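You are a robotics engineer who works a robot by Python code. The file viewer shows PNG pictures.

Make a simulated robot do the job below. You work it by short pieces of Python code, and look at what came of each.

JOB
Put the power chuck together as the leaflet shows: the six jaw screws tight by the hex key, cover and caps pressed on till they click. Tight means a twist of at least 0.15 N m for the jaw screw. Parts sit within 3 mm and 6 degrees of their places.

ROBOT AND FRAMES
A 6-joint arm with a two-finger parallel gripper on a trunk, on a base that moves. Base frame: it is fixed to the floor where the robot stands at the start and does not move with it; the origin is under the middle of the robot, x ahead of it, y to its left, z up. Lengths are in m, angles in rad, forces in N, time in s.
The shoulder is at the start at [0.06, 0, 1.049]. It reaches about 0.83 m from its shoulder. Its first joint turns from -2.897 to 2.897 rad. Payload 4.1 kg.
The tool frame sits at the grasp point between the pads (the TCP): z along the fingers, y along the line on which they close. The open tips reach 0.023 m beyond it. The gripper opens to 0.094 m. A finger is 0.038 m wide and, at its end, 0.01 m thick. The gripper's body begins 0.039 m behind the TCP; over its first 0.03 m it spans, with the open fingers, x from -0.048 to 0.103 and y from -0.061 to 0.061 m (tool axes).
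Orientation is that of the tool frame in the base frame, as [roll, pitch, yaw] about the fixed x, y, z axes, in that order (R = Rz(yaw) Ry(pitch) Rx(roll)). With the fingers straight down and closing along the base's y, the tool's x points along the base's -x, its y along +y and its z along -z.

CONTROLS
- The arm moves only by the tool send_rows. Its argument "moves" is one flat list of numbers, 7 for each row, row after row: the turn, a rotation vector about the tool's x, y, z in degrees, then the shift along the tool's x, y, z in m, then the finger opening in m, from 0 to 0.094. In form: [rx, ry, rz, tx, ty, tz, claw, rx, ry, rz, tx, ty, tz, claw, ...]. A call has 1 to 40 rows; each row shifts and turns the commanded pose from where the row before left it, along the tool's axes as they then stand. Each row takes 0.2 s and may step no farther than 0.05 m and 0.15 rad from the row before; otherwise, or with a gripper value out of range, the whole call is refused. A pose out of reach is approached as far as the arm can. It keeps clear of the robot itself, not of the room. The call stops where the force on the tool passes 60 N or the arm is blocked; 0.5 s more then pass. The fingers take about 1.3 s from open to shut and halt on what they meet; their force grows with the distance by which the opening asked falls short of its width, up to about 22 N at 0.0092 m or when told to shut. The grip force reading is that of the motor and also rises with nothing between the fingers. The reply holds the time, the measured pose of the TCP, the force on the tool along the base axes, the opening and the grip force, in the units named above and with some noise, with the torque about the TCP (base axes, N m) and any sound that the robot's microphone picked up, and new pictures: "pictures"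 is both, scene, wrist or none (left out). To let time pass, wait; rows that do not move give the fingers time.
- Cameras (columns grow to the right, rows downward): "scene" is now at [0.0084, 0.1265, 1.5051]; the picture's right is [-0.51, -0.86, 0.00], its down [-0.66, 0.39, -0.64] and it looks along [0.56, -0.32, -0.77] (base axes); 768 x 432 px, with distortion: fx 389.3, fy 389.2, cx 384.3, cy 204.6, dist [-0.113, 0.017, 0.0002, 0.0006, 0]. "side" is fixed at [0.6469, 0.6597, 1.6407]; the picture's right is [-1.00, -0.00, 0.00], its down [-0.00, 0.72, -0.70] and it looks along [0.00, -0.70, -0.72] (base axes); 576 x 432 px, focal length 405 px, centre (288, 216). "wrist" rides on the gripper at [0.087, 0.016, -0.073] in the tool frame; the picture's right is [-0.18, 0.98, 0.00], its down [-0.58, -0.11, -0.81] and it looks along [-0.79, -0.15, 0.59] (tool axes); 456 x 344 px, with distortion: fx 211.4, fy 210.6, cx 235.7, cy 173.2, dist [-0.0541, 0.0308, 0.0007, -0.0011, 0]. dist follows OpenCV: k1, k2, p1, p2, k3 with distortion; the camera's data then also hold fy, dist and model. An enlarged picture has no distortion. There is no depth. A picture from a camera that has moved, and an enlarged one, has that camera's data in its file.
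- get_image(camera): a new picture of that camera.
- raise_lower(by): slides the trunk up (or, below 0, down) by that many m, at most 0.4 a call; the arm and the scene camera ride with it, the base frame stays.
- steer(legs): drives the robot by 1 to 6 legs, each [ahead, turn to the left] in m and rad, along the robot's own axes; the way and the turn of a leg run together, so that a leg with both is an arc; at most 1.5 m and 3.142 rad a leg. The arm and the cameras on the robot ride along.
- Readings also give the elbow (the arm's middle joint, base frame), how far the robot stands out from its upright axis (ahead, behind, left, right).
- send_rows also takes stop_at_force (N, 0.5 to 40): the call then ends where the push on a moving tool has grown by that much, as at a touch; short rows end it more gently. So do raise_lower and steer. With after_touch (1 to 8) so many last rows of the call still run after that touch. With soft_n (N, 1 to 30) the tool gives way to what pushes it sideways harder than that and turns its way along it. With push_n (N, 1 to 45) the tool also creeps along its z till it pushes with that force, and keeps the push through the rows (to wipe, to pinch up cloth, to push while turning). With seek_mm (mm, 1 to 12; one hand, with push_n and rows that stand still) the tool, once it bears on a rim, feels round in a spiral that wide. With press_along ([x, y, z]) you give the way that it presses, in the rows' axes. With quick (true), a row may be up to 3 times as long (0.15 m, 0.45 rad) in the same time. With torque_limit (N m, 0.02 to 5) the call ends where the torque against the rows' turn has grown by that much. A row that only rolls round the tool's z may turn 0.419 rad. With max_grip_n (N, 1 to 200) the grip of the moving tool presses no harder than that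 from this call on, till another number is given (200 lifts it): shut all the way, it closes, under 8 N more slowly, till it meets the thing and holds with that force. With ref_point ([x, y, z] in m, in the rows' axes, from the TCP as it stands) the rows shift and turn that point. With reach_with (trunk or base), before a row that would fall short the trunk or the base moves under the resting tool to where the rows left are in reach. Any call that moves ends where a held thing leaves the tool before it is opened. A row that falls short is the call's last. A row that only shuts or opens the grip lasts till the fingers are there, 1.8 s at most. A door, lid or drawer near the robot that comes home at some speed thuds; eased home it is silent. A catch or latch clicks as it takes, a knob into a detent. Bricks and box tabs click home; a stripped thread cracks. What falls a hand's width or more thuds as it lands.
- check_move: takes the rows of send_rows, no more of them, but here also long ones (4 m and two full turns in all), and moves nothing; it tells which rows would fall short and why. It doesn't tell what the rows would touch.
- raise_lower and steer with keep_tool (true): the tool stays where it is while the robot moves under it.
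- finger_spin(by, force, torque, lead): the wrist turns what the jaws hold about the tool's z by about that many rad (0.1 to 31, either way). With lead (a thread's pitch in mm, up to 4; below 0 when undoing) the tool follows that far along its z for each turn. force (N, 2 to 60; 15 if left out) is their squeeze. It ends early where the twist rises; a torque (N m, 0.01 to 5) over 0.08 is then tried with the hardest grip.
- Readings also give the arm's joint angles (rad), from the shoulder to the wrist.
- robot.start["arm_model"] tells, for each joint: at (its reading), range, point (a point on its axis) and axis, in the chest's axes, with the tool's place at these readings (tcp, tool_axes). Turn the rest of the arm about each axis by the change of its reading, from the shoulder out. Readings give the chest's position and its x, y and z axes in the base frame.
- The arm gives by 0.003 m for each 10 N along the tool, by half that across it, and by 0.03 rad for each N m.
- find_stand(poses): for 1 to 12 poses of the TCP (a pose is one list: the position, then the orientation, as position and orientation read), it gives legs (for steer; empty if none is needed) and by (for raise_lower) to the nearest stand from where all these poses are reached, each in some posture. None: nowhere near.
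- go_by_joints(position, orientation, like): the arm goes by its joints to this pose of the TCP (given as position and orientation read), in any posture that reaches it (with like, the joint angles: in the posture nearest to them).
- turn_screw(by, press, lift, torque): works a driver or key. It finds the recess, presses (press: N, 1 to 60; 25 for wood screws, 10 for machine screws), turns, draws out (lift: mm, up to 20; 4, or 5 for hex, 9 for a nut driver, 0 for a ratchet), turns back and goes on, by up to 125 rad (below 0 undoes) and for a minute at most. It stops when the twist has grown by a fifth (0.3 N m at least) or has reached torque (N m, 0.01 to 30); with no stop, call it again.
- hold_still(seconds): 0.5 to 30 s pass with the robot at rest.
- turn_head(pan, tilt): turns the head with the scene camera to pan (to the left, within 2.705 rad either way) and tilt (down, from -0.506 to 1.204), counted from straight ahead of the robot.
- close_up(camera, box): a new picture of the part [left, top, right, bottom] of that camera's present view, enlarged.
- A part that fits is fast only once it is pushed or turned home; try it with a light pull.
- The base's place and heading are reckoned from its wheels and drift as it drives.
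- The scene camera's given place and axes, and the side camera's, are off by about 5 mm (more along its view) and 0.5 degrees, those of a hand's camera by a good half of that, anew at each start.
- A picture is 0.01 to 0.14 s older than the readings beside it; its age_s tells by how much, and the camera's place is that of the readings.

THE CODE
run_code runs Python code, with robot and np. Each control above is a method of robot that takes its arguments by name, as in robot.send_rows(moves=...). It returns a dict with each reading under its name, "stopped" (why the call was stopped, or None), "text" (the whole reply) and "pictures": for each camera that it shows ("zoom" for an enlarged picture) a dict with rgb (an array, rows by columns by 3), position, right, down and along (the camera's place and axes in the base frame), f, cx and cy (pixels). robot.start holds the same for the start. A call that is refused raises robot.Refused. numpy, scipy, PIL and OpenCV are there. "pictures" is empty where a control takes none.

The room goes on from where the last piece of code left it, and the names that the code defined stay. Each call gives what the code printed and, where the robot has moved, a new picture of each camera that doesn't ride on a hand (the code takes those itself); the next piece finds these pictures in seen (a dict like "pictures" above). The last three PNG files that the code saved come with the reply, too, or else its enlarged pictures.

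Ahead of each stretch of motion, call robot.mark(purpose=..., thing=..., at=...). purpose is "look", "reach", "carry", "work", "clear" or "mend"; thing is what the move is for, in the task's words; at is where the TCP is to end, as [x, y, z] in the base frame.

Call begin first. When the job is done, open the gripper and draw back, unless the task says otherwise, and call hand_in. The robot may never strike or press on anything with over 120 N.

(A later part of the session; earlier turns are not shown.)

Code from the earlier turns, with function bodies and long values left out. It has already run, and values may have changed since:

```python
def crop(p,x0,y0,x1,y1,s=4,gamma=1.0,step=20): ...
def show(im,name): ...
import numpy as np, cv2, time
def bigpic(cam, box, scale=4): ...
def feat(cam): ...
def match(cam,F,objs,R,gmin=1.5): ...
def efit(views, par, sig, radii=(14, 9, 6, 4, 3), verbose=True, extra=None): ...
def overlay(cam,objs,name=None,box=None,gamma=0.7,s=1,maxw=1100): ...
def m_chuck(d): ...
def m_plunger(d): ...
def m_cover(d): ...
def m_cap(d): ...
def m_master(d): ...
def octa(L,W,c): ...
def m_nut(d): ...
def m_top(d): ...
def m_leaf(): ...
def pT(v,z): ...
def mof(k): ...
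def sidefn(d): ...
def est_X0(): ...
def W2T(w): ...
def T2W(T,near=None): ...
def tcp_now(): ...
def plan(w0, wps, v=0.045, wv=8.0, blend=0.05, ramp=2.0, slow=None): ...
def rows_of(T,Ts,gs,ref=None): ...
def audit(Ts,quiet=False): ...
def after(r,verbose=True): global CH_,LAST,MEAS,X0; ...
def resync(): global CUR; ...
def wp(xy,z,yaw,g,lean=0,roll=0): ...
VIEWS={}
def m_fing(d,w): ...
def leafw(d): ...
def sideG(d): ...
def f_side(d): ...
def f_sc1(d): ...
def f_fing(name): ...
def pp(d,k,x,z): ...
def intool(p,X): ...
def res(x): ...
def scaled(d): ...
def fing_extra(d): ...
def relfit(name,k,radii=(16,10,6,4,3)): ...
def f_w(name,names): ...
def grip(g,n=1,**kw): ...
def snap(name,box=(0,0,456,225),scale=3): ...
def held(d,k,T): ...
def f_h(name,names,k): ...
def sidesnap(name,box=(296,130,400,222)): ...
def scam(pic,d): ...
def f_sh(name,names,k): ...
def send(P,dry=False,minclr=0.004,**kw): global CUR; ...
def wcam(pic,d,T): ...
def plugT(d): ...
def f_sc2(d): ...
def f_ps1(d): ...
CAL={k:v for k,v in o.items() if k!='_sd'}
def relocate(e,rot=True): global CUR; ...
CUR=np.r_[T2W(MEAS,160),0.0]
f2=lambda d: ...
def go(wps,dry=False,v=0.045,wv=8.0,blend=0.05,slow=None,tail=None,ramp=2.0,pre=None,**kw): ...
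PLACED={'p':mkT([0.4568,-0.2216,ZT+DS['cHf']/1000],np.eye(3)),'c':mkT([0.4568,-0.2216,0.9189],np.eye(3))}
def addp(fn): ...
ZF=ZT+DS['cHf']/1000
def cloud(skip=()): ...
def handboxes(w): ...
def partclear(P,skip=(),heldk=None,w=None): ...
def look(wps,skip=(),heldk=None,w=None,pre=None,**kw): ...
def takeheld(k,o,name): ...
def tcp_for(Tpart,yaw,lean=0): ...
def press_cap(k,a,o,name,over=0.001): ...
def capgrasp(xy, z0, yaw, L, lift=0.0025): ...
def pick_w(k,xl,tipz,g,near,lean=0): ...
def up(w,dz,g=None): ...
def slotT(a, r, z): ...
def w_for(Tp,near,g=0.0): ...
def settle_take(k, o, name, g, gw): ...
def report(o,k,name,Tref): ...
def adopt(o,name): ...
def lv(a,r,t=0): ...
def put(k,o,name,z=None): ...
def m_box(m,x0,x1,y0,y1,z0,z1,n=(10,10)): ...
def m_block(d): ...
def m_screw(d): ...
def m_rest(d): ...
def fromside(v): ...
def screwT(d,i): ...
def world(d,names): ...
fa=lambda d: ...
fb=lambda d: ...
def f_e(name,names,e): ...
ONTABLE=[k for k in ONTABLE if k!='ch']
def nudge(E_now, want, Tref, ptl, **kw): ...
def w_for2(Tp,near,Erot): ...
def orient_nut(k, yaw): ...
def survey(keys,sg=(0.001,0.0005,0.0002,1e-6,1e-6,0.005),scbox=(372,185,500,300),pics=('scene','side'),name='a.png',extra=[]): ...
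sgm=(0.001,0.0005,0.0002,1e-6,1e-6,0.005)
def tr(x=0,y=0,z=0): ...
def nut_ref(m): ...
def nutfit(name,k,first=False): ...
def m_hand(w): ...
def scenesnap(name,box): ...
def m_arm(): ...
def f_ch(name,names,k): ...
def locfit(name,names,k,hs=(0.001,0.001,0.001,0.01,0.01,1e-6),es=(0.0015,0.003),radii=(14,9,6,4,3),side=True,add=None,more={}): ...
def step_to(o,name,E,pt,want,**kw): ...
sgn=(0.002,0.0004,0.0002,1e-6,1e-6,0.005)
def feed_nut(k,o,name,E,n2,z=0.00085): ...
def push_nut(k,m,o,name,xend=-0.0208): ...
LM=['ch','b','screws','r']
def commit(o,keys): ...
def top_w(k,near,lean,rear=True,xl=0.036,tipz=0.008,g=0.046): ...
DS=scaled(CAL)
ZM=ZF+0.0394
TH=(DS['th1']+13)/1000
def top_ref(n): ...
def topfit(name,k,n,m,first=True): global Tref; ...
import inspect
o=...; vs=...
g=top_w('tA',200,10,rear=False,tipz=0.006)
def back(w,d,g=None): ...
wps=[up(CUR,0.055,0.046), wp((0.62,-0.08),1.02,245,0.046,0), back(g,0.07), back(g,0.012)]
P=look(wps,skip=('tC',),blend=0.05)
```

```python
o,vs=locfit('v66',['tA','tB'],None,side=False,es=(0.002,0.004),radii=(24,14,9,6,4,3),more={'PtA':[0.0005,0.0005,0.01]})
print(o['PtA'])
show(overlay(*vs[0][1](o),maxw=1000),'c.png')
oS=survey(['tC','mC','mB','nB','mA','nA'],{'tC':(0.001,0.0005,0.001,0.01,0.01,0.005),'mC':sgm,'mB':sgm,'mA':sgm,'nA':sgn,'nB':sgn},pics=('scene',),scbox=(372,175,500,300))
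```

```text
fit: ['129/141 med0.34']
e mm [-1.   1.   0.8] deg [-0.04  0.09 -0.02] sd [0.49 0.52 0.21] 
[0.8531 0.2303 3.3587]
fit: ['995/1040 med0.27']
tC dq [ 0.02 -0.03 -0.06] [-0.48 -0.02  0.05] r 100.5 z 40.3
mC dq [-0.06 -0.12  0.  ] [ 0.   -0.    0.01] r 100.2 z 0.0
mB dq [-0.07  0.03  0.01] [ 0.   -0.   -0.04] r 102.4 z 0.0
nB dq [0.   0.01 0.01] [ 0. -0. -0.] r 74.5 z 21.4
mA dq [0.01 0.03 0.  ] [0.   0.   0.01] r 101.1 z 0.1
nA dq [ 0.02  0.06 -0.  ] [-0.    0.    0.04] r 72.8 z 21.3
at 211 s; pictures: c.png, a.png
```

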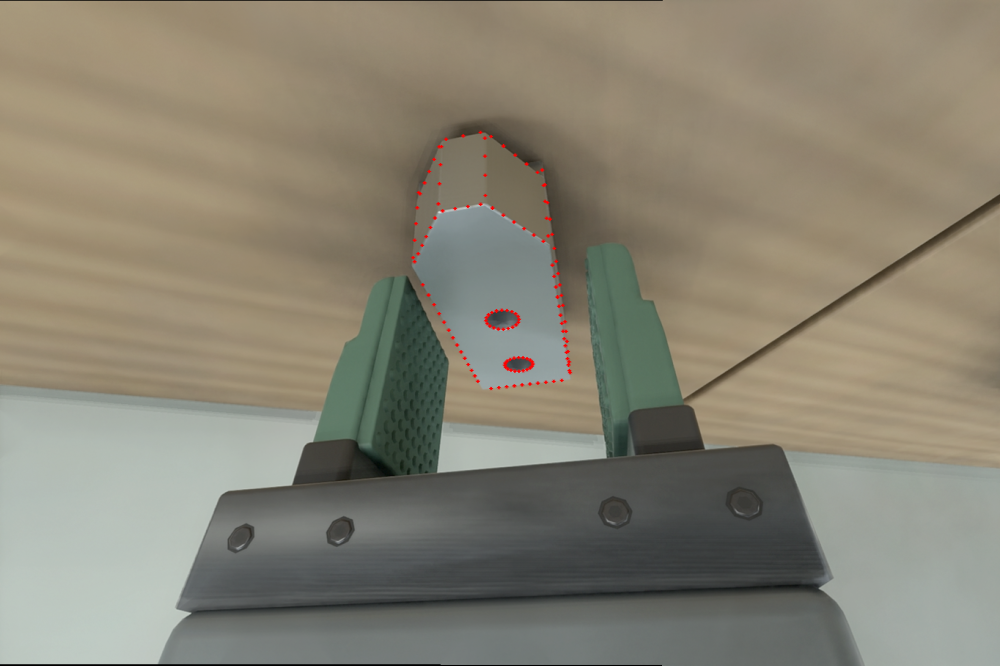

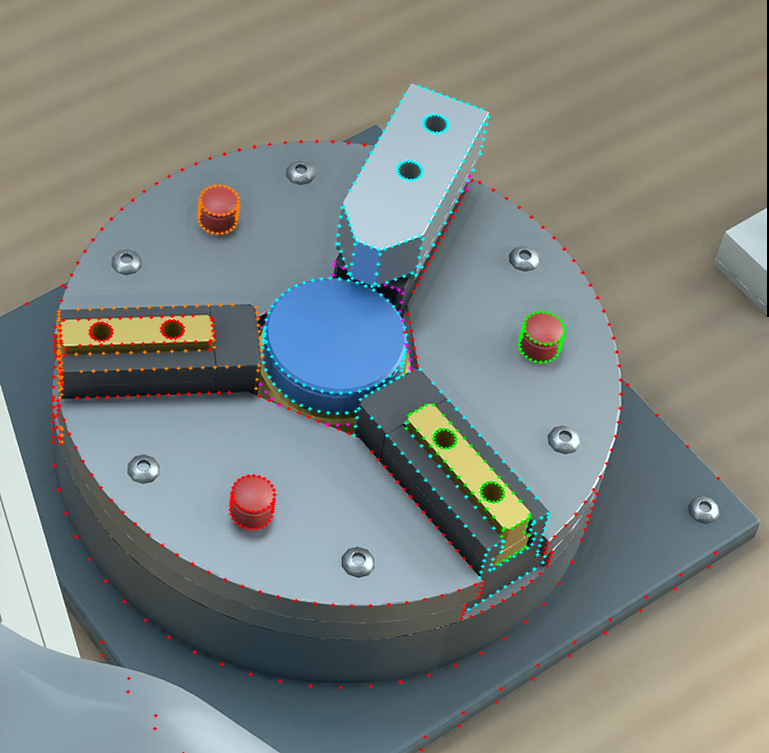

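```python
CAL['PtA']=o['PtA']; g=top_w('tA',200,10,rear=False,tipz=0.006)
w=settle_take('tA',o,'v66',g,0.040); print(CUR,w)
Tref=top_ref('nB'); wt=w_for(Tref,224); print(wt)
hov=up(wt,0.012,0.0)
wps=[up(w,0.10,0.0), np.r_[0.66,0.02,1.02,210,10,0,0], up(wt,0.05,0.0), hov]
sv=CUR.copy(); CUR=np.r_[w[:6],0.0]
P=look(wps,heldk=None,w=0.032,blend=0.05); CUR=sv; print(len(P))
```

```text
[  0.8127   0.2224   0.8925 192.5679  10.       0.       0.046 ] [  0.8138   0.2216   0.8813 192.5679  10.       0.       0.04  ]
[  0.5006  -0.1781   0.9667 223.8743  10.       0.       0.    ]
rows 16 leaf clr 0.047 joint margin [2.3  0.92 0.41 2.54 1.22 1.15] max dq 0.18
parts ((0.018, 'nB', 2, 15), 0.096)
16
at 211 s; pictures: none, as the robot has not moved
```

```python
robot.mark(purpose='reach',thing='top jaw',at=list(w[:3]))
r=go([w],tail=[0.0],max_grip_n=200)
print(LAST['gripper_width'])
assert 0.028<LAST['gripper_width']<0.034
robot.mark(purpose='carry',thing='top jaw',at=list(wt[:3]))
r=go(wps,blend=0.05)
snap('v67'); sidesnap('v67',(280,125,400,215))
o,ims,E=topfit('v67','tA','nB','mB',True)
show(ims[0],'a.png'); show(ims[1],'b.png')
```

```text
t 211.8 tcp [  0.8128   0.2219   0.8862 192.4438  10.1858  -0.0593] err mm [-1.   0.2  4.9] deg [-0.04 -0.19  0.12] F [0.3, 0.3, 0.7] M [-0.01, -0.06, 0.01] w 0.0319 22.0 cz 1.1577  
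   >> joints allow a turn about the tool's z of: [2.967, -2.967]
0.0319
rows 16 leaf clr 0.047 joint margin [2.3  0.92 0.41 2.54 1.22 1.15] max dq 0.18
t 215.4 tcp [  0.4983  -0.1774   0.9826 224.0188   9.9118  -0.1672] err mm [-2.2  0.8  3.9] deg [-0.19  0.09 -0.14] F [-0.1, -0.7, -1.6] M [0.0, 0.04, 0.03] w 0.0319 21.7 cz 1.1577  
   >> joints allow a turn about the tool's z of: [4.887, -1.047]
fit: ['299/323 med0.46', '664/731 med0.33']
e mm [ 2.1  1.7 -2.3] deg [-0.13 -0.12 -0.19] sd [0.06 0.07 0.08] h mm [ 0.1  0.1 -1.5] deg [ 0.1  -0.15  0.06] sd [0.16 0.13 0.1 ]
nut dq [ 0.26 -0.05  0.  ] nB r 74.3; mB r 102.6; 
rel mm [ 2.22 -1.84 12.52] deg [ 0.   -0.03  0.26]
holes [[2.22, -1.77, 12.52], [2.22, -1.65, 12.54]]
at 215 s; pictures: scene, side, a.png, b.png
```

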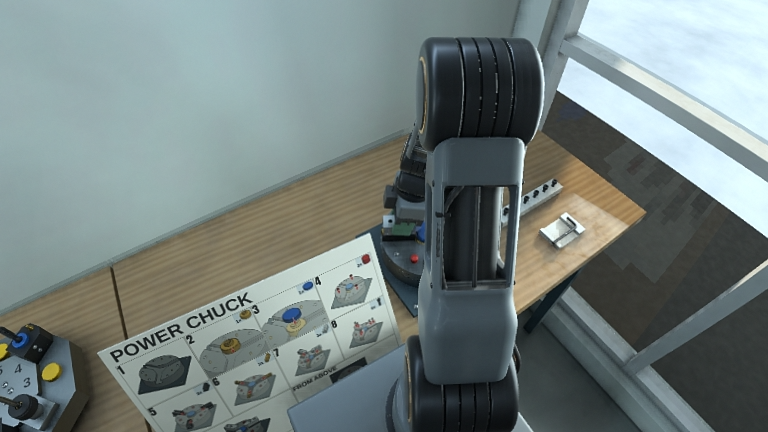

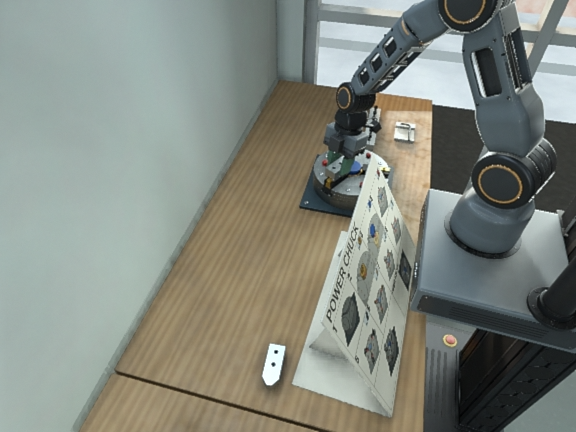

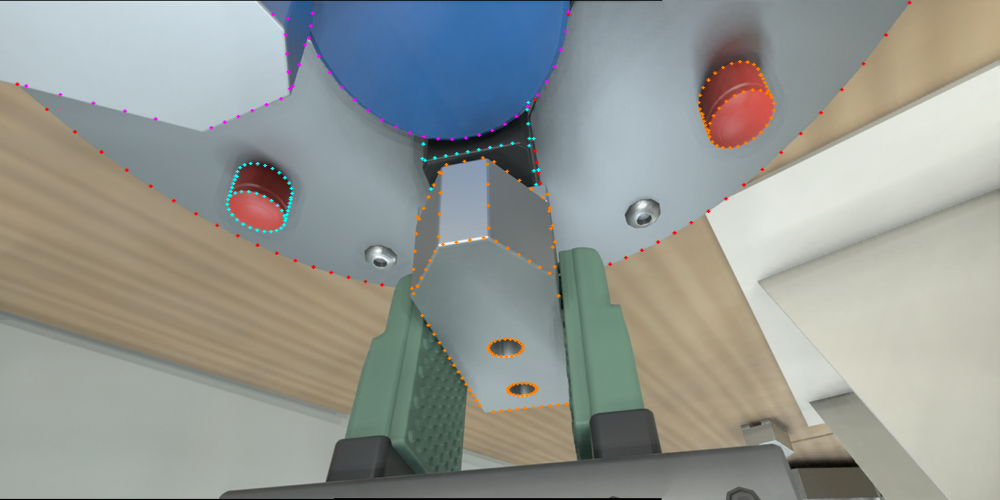

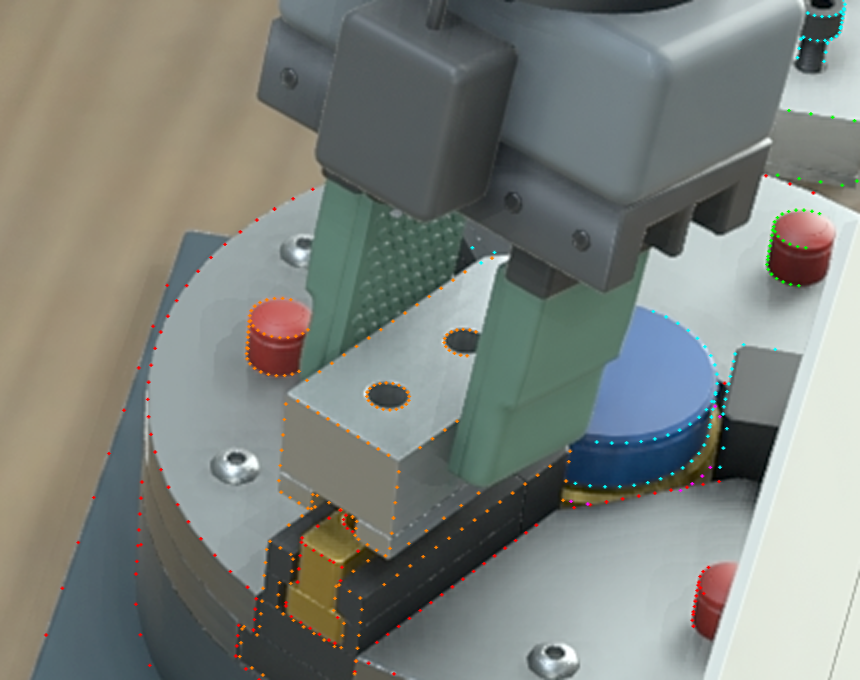

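```python
CAL['h']=o['h']; ptl=np.array([TH,0,0])
w=nudge(E,(0,0,0.006),Tref,ptl)
r=go([w],v=0.02)
snap('v68'); sidesnap('v68',(280,125,400,215))
o,ims,E=topfit('v68','tA','nB','mB',False)
show(ims[1],'b.png')
```

```text
t 215.9 tcp [  0.5019  -0.1781   0.975  223.8968  10.0653  -0.1534] err mm [-1.5 -0.3  2.8] deg [-0.16 -0.07 -0.02] F [-1.1, 0.1, -0.8] M [0.01, -0.02, -0.03] w 0.0319 22.0 cz 1.1577  
   >> joints allow a turn about the tool's z of: [4.887, -1.047]
fit: ['302/327 med0.54', '646/736 med0.31']
e mm [ 1.9  1.4 -2.5] deg [-0.1  -0.08 -0.13] sd [0.05 0.06 0.07] h mm [-0.   0.  -1.6] deg [ 0.14 -0.16  0.18] sd [0.15 0.14 0.1 ]
nut dq [-0.22  0.06  0.  ] nB r 74.5; mB r 102.7; 
rel mm [-0.07  0.18  6.05] deg [ 0.06 -0.07  0.33]
holes [[-0.07, 0.27, 6.07], [-0.07, 0.41, 6.1]]
at 216 s; pictures: scene, side, b.png
```

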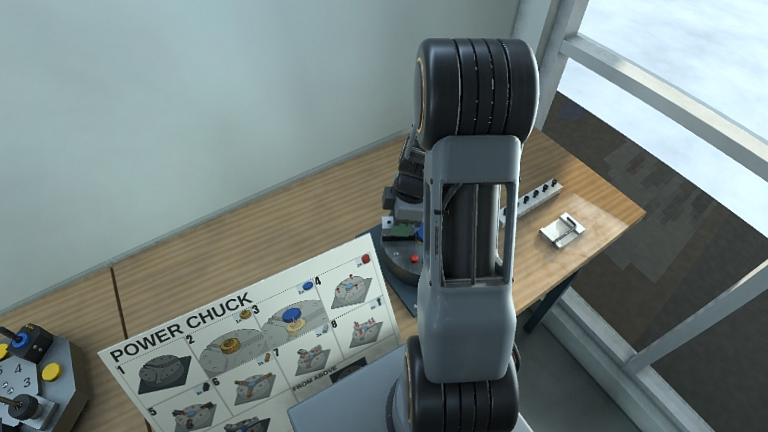

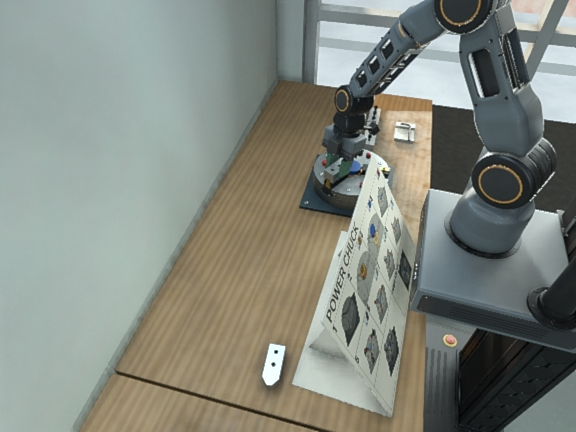

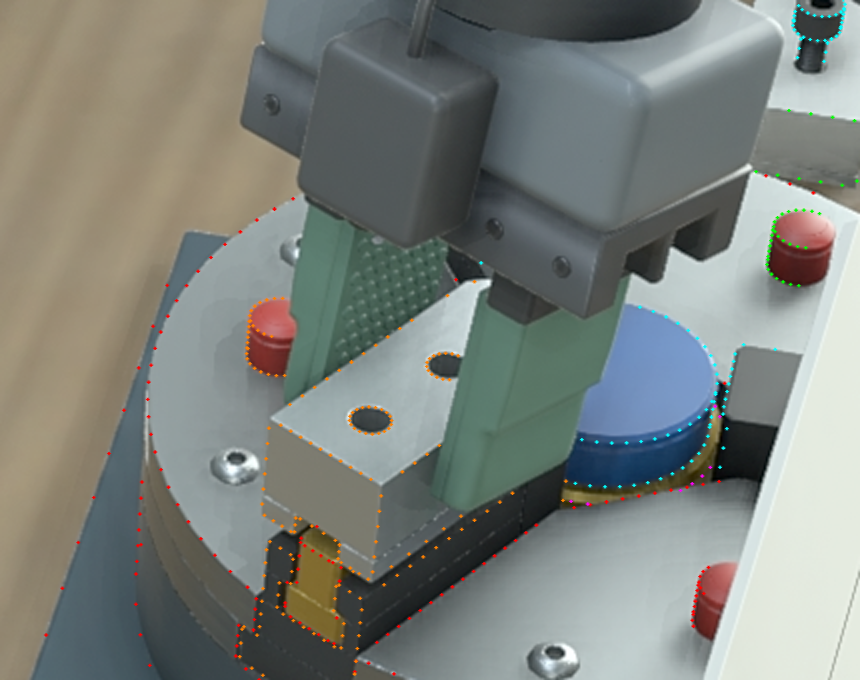

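```python
w=nudge(E,(0,0,0.0004),Tref,ptl)
r=go([w],v=0.004,tail=[0,0])
snap('v69'); sidesnap('v69',(280,125,400,215))
o,ims,E=topfit('v69','tA','nB','mB',False)
show(ims[1],'b.png')
```

```text
t 217.0 tcp [  0.5022  -0.1777   0.975  223.9689  10.2393  -0.3454] err mm [-0.9 -0.1  8.5] deg [-0.36 -0.24 -0.09] F [-1.6, 1.9, 16.5] M [0.21, 0.12, -0.03] w 0.0319 21.7 cz 1.1576  
   >> mean force: [-1.38, 2.39, 16.38] | joints allow a turn about the tool's z of: [4.887, -1.047]
fit: ['172/326 med0.69', '572/725 med0.34']
e mm [ 1.7  0.9 -2.5] deg [ 0.01 -0.04 -0.34] sd [0.11 0.12 0.17] h mm [-0.2  0.  -1.6] deg [ 0.12 -0.09  0.19] sd [0.2  0.16 0.12]
nut dq [-0.08  0.04  0.  ] nB r 74.6; mB r 102.6; 
rel mm [-0.2   0.25  0.44] deg [ 0.19 -0.05  0.53]
holes [[-0.2, 0.39, 0.45], [-0.2, 0.63, 0.47]]
at 217 s; pictures: scene, side, b.png
```

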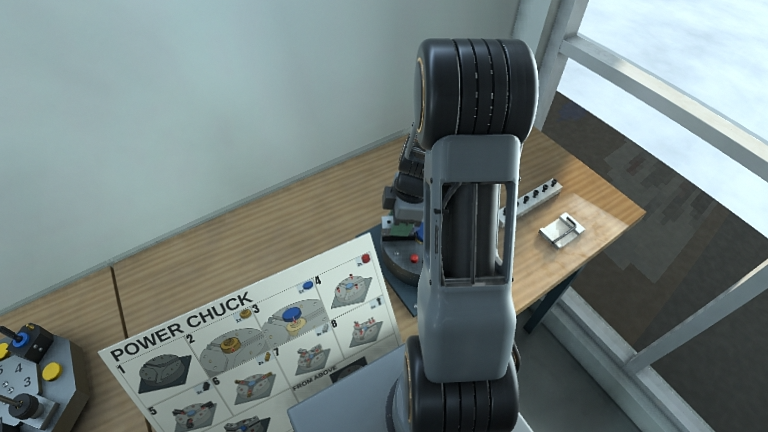

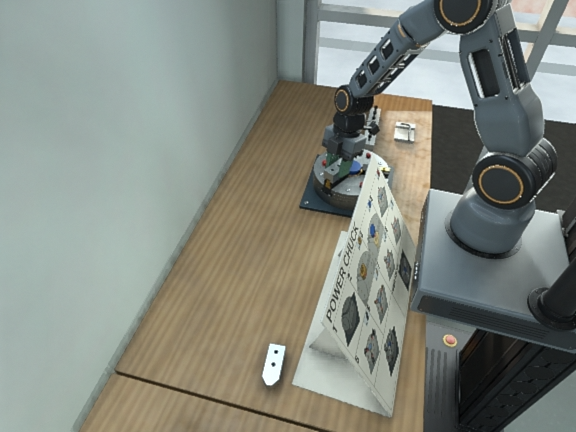

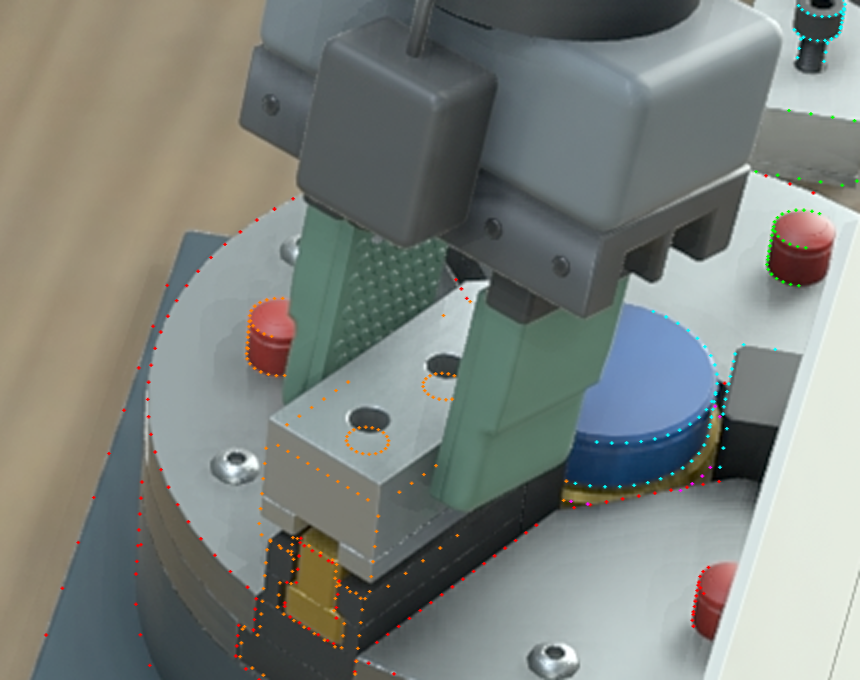

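```python
robot.mark(purpose='mend',thing='top jaw',at=list(CUR[:3]))
Rr=Tref[:3,:3]
def rel(dx,dy,dz,R=None,g=None,w0=None):
    w=np.array(CUR if w0 is None else w0,float); w[:3]+=(Rr if R is None else R)@np.array([dx,dy,dz])*0.001
    if g is not None: w[6]=g
    return w
w1=rel(0,-0.3,4.0); w2=rel(0,-0.8,4.0)
r=send(np.array([w1,w2,w2,w2]))
```

```text
t 217.9 tcp [  0.5022  -0.1776   0.9751 223.9741  10.1854  -0.1774] err mm [-0.4 -0.6  4.6] deg [-0.19 -0.19 -0.1 ] F [-0.4, 0.8, 5.5] M [0.08, -0.01, 0.02] w 0.0319 22.2 cz 1.157  
   >> mean force: [-0.21, 0.66, 7.64] | joints allow a turn about the tool's z of: [4.887, -1.047]
at 218 s; pictures: scene, side
```

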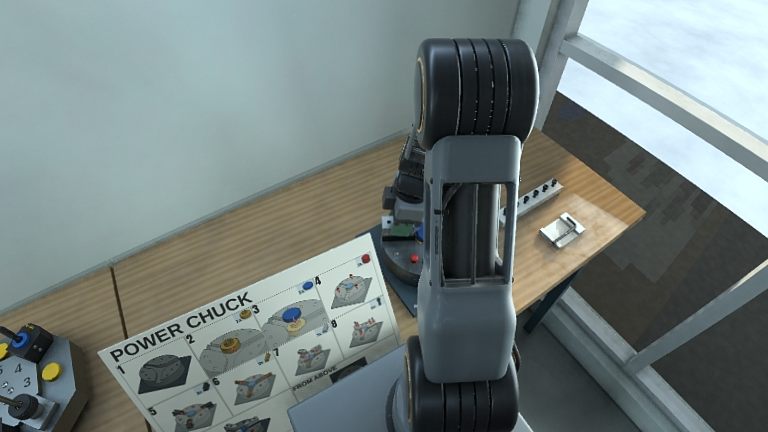

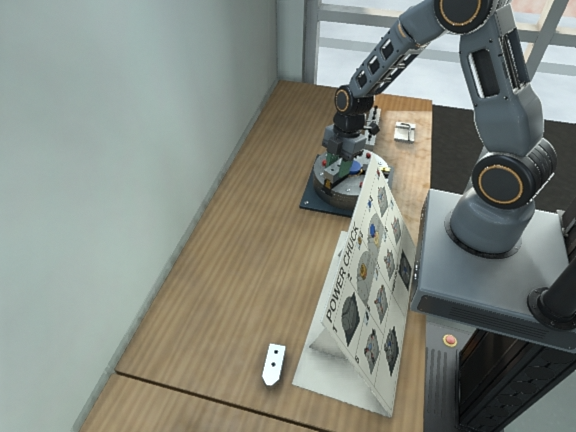

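```python
snap('v70'); sidesnap('v70',(280,125,400,215))
o,ims,E=topfit('v70','tA','nB','mB',True)
p=bigpic('side',[312,165,348,196],6); im=p['rgb']
import cv2
show(cv2.resize(im,None,fx=4,fy=4,interpolation=cv2.INTER_CUBIC) if im.shape[1]<400 else im,'a.png')
show(ims[1],'b.png'); show(crop(VIEWS['v70'][0]['rgb'],[450,100,950,450],2) if False else ims[0],'c.png')
```

```text
fit: ['302/327 med0.56', '639/734 med0.33']
e mm [ 1.6 -0.  -3.9] deg [-0.1  -0.22 -0.16] sd [0.05 0.06 0.07] h mm [-0.1  0.  -1.5] deg [ 0.08 -0.16  0.19] sd [0.16 0.14 0.1 ]
nut dq [0.06 0.07 0.01] nB r 74.5; mB r 102.7; 
rel mm [-0.16  0.3   5.94] deg [0.01 0.06 0.37]
holes [[-0.16, 0.4, 5.92], [-0.16, 0.57, 5.9]]
at 218 s; pictures: a.png, b.png, c.png
```

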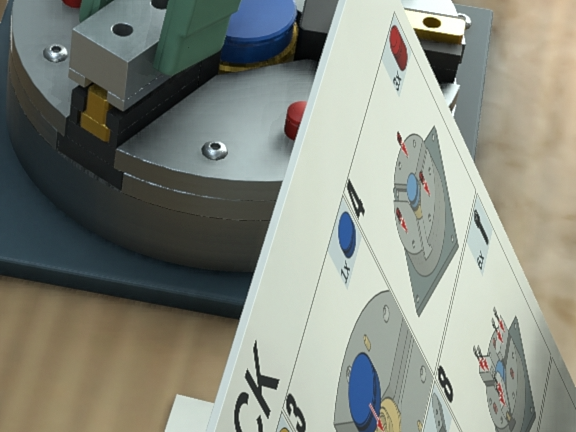

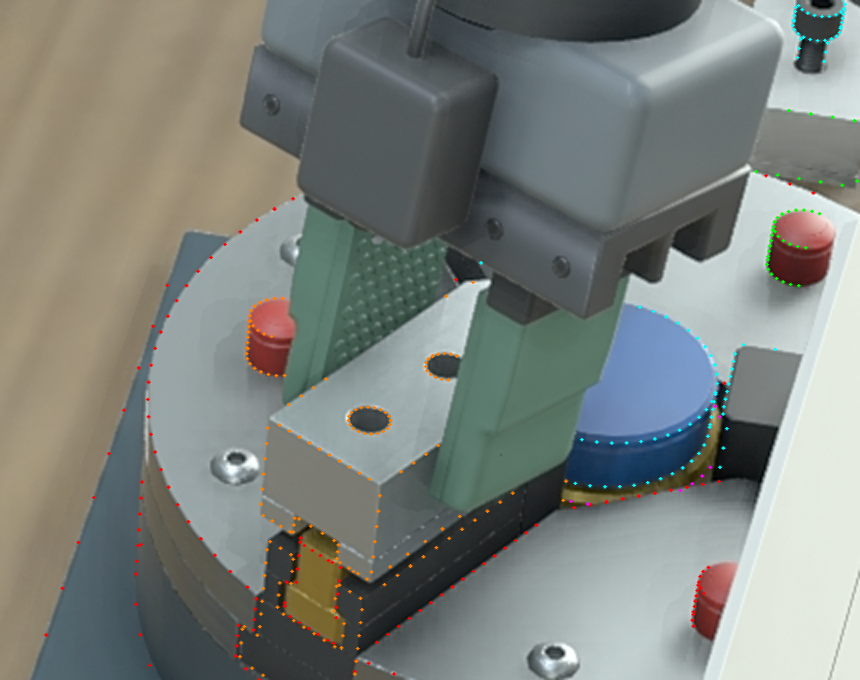

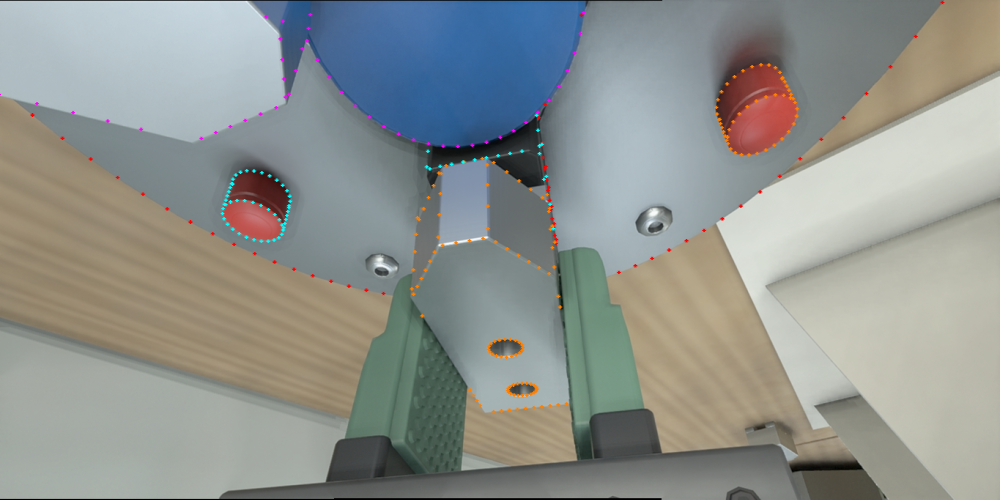

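```python
w1=rel(0,0,1.0); w1[3]-=0.15; w2=rel(0,-0.3,1.0); w2[3]-=0.25
r=send(np.array([w1,w2,w2,w2]))
snap('v71'); sidesnap('v71',(280,125,400,215))
o,ims,E=topfit('v71','tA','nB','mB',True)
show(ims[1],'b.png')
```

```text
t 218.8 tcp [  0.501   -0.1781   0.9759 224.0674  10.1715  -0.1045] err mm [-1.3 -1.2  4.4] deg [-0.18 -0.17 -0.44] F [0.2, -0.6, 3.3] M [0.1, -0.05, 0.03] w 0.0319 22.0 cz 1.157  
   >> mean force: [0.26, -0.2, 3.25] | joints allow a turn about the tool's z of: [4.887, -1.047]
fit: ['301/330 med0.56', '642/737 med0.33']
e mm [ 1.7 -0.3 -2.9] deg [-0.1  -0.19 -0.37] sd [0.05 0.06 0.07] h mm [-0.   0.  -1.5] deg [ 0.05 -0.17  0.16] sd [0.15 0.14 0.1 ]
nut dq [-0.    0.03  0.  ] nB r 74.5; mB r 102.7; 
rel mm [-0.13  0.31  5.95] deg [0.02 0.02 0.32]
holes [[-0.13, 0.4, 5.94], [-0.13, 0.54, 5.94]]
at 219 s; pictures: scene, side, b.png
```

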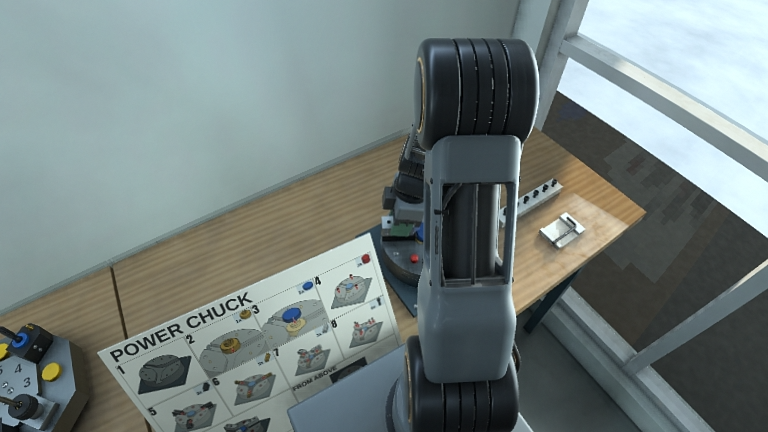

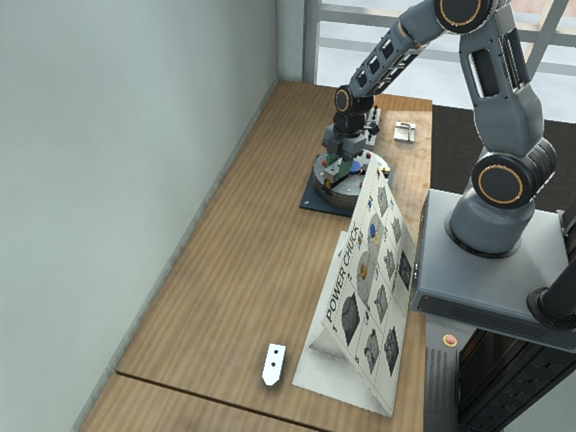

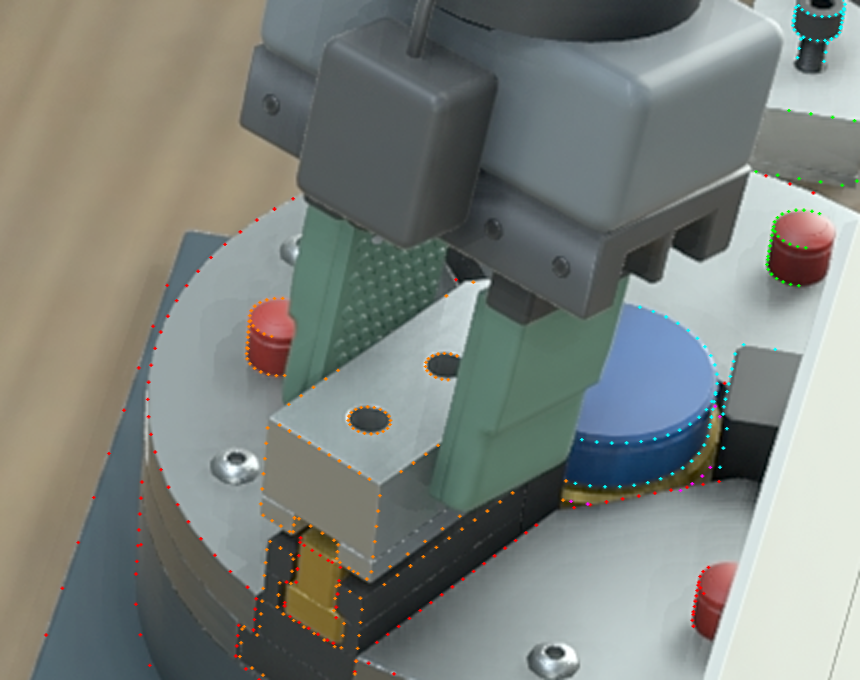

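```python
w1=rel(0,-0.4,0.1); w2=rel(0,-0.8,0.1)
r=send(np.array([w1,w2,w2,w2]))
snap('v72'); sidesnap('v72',(280,125,400,215))
o,ims,E=topfit('v72','tA','nB','mB',True)
show(ims[1],'b.png')
```

```text
t 219.7 tcp [  0.5021  -0.1779   0.9755 223.9624  10.1402  -0.0255] err mm [ 0.3 -1.6  3.9] deg [-0.08 -0.14 -0.33] F [1.6, -1.2, 3.1] M [0.06, -0.03, -0.02] w 0.0319 22.5 cz 1.157  
   >> mean force: [0.7, -0.86, 2.57] | joints allow a turn about the tool's z of: [4.887, -1.047]
fit: ['297/324 med0.52', '620/724 med0.34']
e mm [ 1.7 -0.3 -2.9] deg [-0.02 -0.18 -0.36] sd [0.05 0.06 0.07] h mm [-0.  -0.  -1.5] deg [ 0.02 -0.15  0.15] sd [0.15 0.14 0.1 ]
nut dq [ 0.23 -0.06 -0.  ] nB r 74.3; mB r 102.7; 
rel mm [-0.34 -0.38  6.04] deg [0.06 0.03 0.27]
holes [[-0.34, -0.31, 6.03], [-0.34, -0.19, 6.01]]
at 220 s; pictures: scene, side, b.png
```

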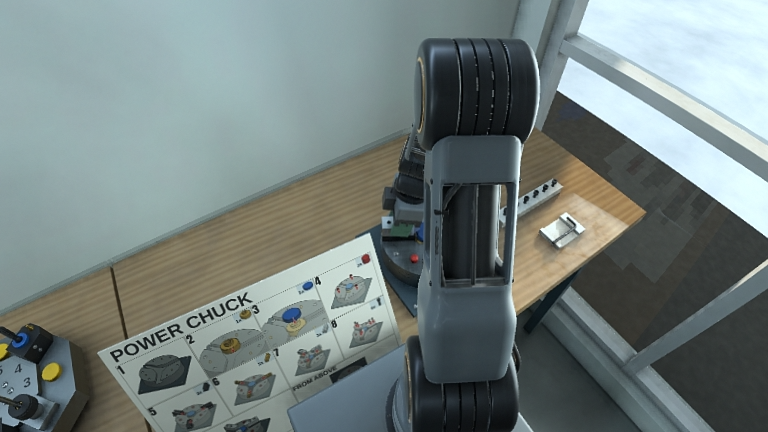

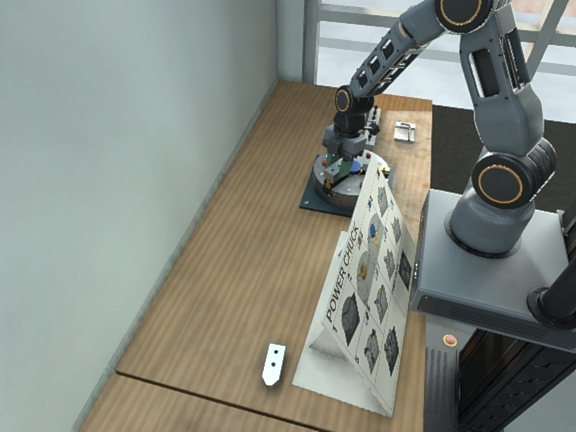

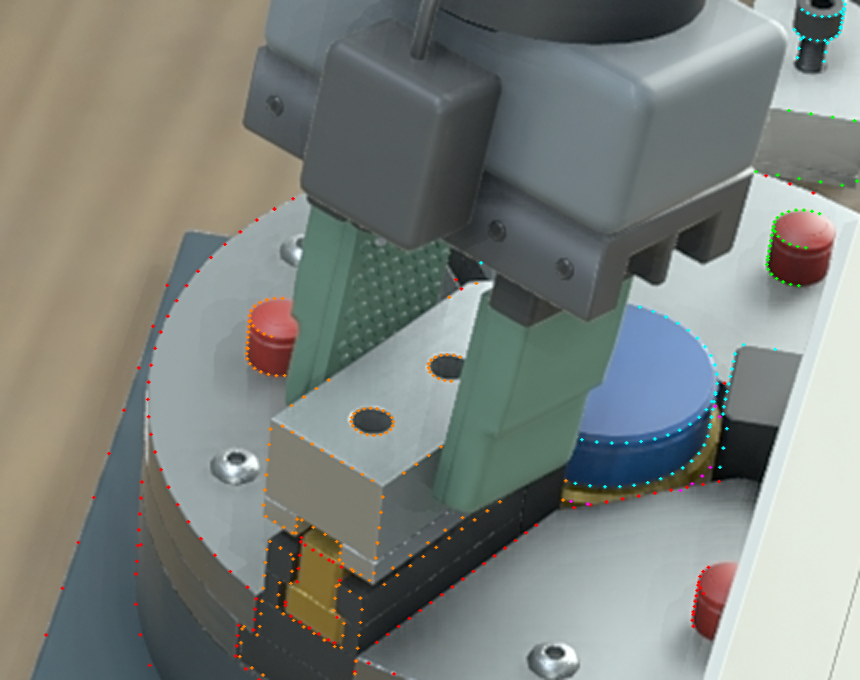

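```python
def stack(cam,box,n=6):
    ims=[robot.close_up(camera=cam,box=list(box))['pictures']['zoom'] for _ in range(n)]
    p=dict(ims[0]); p['rgb']=np.mean([i['rgb'].astype(float) for i in ims],0).astype(np.uint8); return p
p=stack('side',(317,171,341,189))
im=np.clip(255*(p['rgb']/255.)**0.7,0,255).astype(np.uint8); print(im.shape)
show(cv2.resize(im,None,fx=1.6,fy=1.6,interpolation=cv2.INTER_CUBIC),'a.png')
print({k:(PLACED[k][2,3]-ZF)*1000 for k in PLACED}); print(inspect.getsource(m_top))
```

```text
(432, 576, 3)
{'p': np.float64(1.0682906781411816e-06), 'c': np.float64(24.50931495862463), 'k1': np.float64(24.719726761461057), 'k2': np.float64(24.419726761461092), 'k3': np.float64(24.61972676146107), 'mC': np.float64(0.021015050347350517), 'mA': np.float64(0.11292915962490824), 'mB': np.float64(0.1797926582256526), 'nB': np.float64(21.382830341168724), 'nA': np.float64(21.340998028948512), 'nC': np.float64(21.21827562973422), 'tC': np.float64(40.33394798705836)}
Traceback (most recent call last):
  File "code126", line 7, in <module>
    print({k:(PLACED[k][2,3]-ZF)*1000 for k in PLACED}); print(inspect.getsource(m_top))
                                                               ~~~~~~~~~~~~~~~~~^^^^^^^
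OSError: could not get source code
at 220 s; pictures: a.png
```

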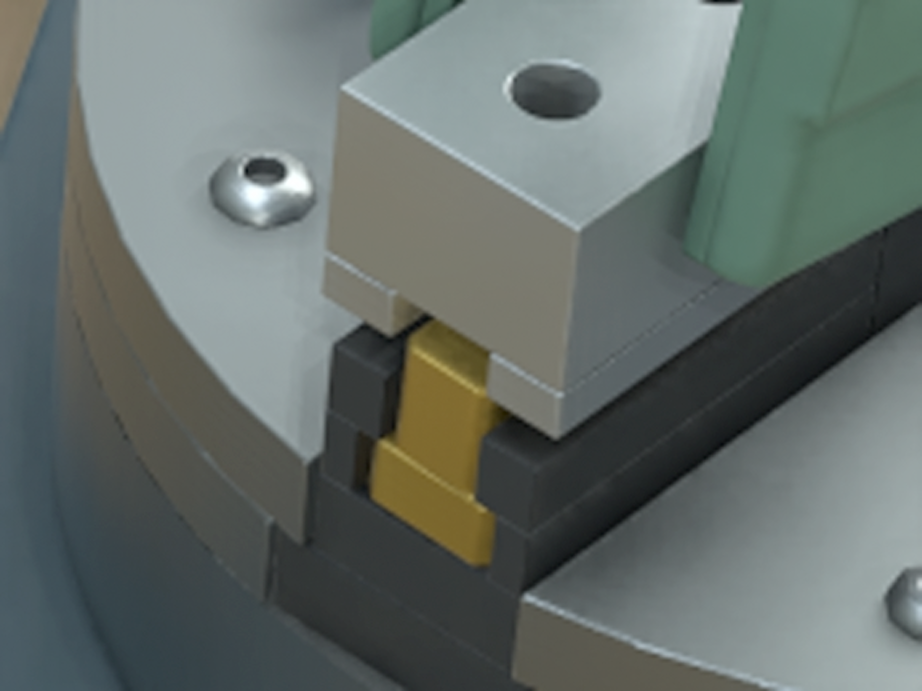

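```python
w1=rel(0,-0.4,0); w2=rel(0,-0.8,0)
r=send(np.array([w1,w2,w2,w2]))
snap('v73'); sidesnap('v73',(280,125,400,215))
o,ims,E=topfit('v73','tA','nB','mB',True)
def rearpic(box,file='a.png'):
    p=stack('side',box); im=np.clip(255*(p['rgb']/255.)**0.7,0,255).astype(np.uint8)
    show(cv2.resize(im,None,fx=1.6,fy=1.6,interpolation=cv2.INTER_CUBIC),file)
rearpic((317,171,341,189))
```

```text
t 220.6 tcp [  0.5018  -0.1779   0.9755 223.9652  10.1584   0.0284] err mm [ 0.6 -2.2  3.9] deg [-0.03 -0.16 -0.34] F [0.0, -1.3, 5.3] M [0.02, -0.02, -0.01] w 0.0319 22.1 cz 1.1571  
   >> mean force: [1.29, -1.31, 5.15] | joints allow a turn about the tool's z of: [4.887, -1.047]
fit: ['291/312 med0.53', '621/720 med0.32']
e mm [ 1.7 -0.9 -2.9] deg [ 0.03 -0.2  -0.37] sd [0.05 0.06 0.07] h mm [-0.  -0.  -1.5] deg [ 0.01 -0.17  0.17] sd [0.15 0.14 0.1 ]
nut dq [ 0.05 -0.07 -0.  ] nB r 74.2; mB r 102.7; 
rel mm [-0.38 -0.51  6.01] deg [0.11 0.03 0.28]
holes [[-0.38, -0.44, 6.0], [-0.38, -0.32, 5.99]]
at 221 s; pictures: scene, side, a.png
```

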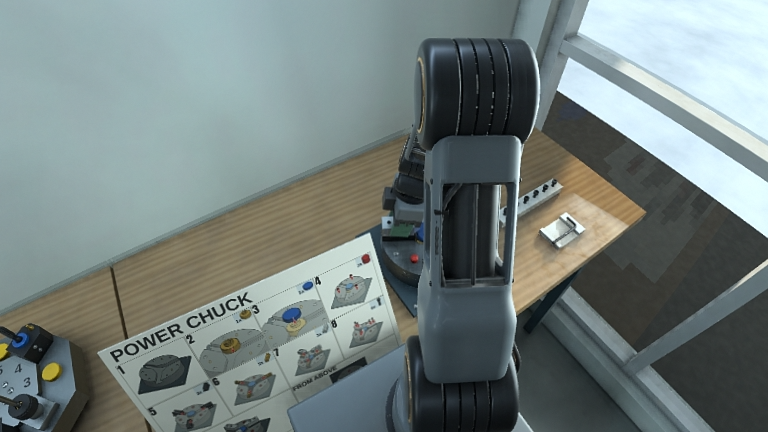

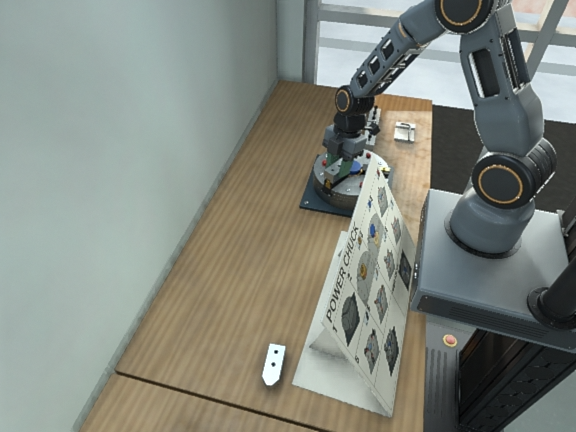

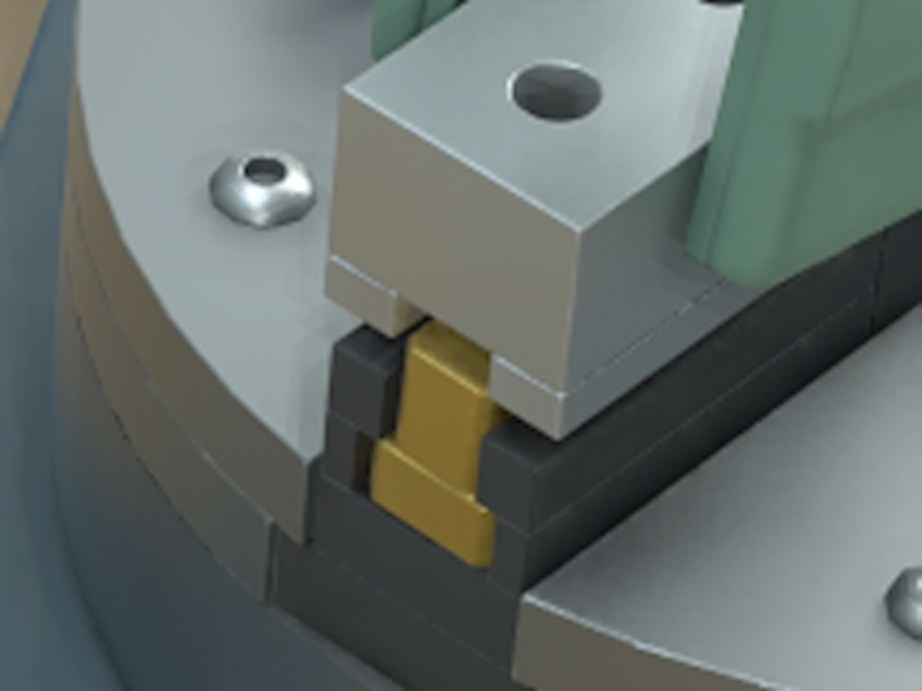

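```python
w1=rel(0,0,2.0)
r=send(np.array([w1,w1,w1]))
snap('v74'); sidesnap('v74',(280,125,400,215))
o,ims,E=topfit('v74','tA','nB','mB',True)
rearpic((317,171,341,189))
```

```text
t 221.3 tcp [  0.5024  -0.1765   0.9745 223.9405  10.0009  -0.0359] err mm [ 1.2 -0.8  0.9] deg [-0.09 -0.   -0.31] F [0.7, 0.5, -2.2] M [-0.02, 0.0, 0.01] w 0.0319 21.6 cz 1.1569  
   >> mean force: [0.71, -0.63, -1.42] | joints allow a turn about the tool's z of: [4.887, -1.047]
fit: ['286/311 med0.51', '624/714 med0.33']
e mm [ 1.1 -0.  -0. ] deg [-0.07 -0.07 -0.33] sd [0.05 0.06 0.07] h mm [-0.1 -0.  -1.6] deg [ 0.01 -0.16  0.17] sd [0.16 0.14 0.1 ]
nut dq [ 0.16 -0.04  0.  ] nB r 74.1; mB r 102.7; 
rel mm [-1.64 -1.37  5.21] deg [ 0.01 -0.1   0.26]
holes [[-1.64, -1.31, 5.24], [-1.64, -1.19, 5.28]]
at 221 s; pictures: scene, side, a.png
```

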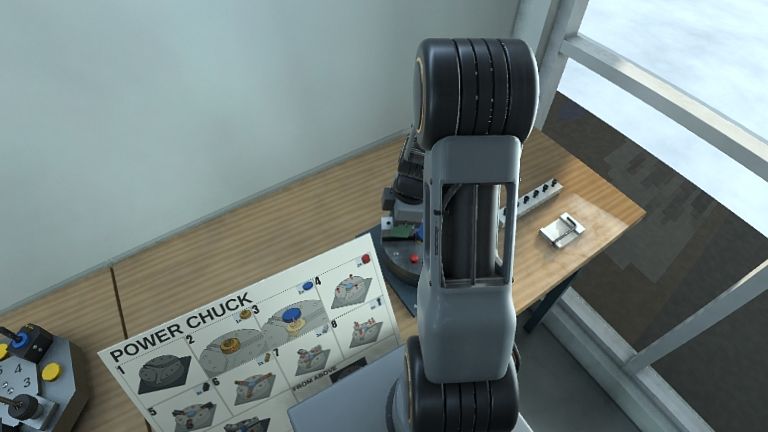

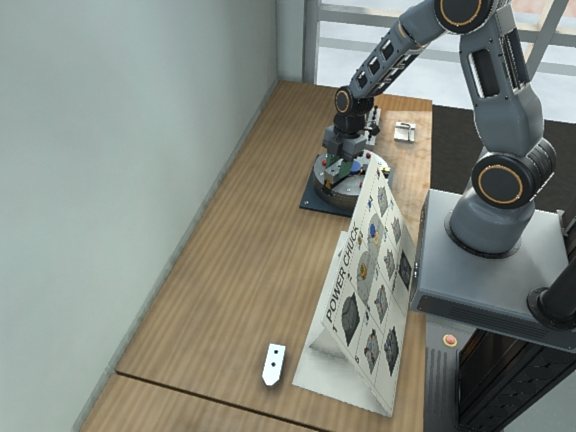

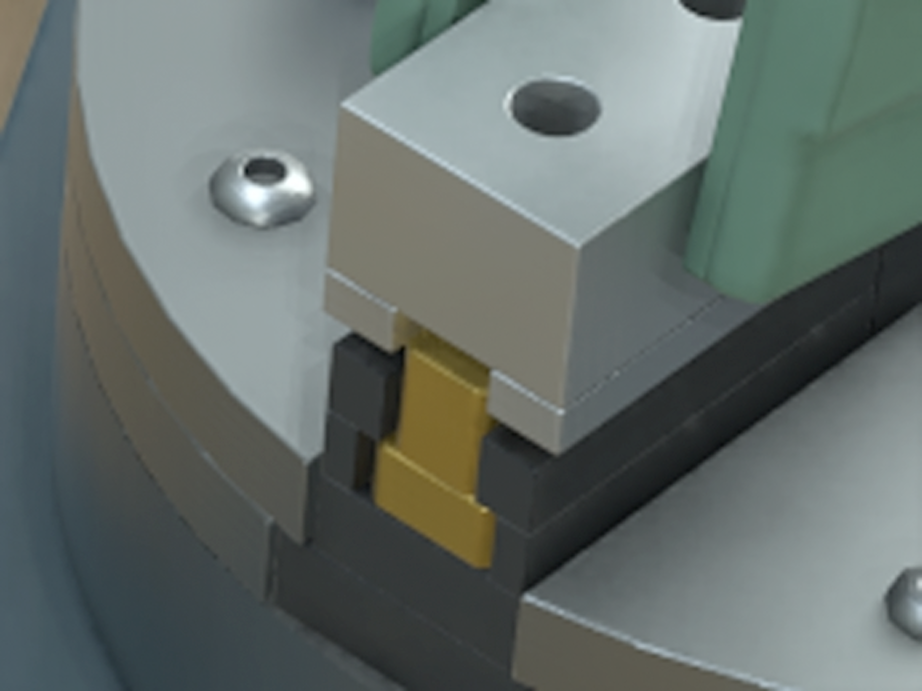

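```python
robot.mark(purpose='carry',thing='top jaw',at=list(CUR[:3]-[0,0,0.004]))
w1=rel(0.5,0.3,-1.5); w2=rel(1.1,0.5,-3.2)
r=send(np.array([w1,w2,w2,w2]))
snap('v75'); sidesnap('v75',(280,125,400,215))
o,ims,E=topfit('v75','tA','nB','mB',True)
rearpic((317,171,341,189))
```

```text
t 222.2 tcp [  0.5004  -0.1771   0.9734 224.0348  10.1177  -0.1047] err mm [-0.3 -0.2  3. ] deg [-0.18 -0.12 -0.4 ] F [-1.6, 0.2, -1.3] M [0.02, 0.01, 0.0] w 0.0319 21.5 cz 1.157  
   >> mean force: [0.51, -0.12, -1.72] | joints allow a turn about the tool's z of: [4.887, -1.047]
fit: ['283/308 med0.54', '615/702 med0.33']
e mm [ 1.7  0.4 -0.9] deg [-0.11 -0.09 -0.38] sd [0.05 0.05 0.07] h mm [-0.  -0.  -1.5] deg [ 0.02 -0.18  0.17] sd [0.16 0.14 0.1 ]
nut dq [-0.23 -0.1  -0.01] nB r 74.3; mB r 102.6; 
rel mm [ 0.48 -1.27  2.82] deg [-0.02 -0.09  0.31]
holes [[0.48, -1.19, 2.84], [0.48, -1.05, 2.88]]
at 222 s; pictures: scene, side, a.png
```

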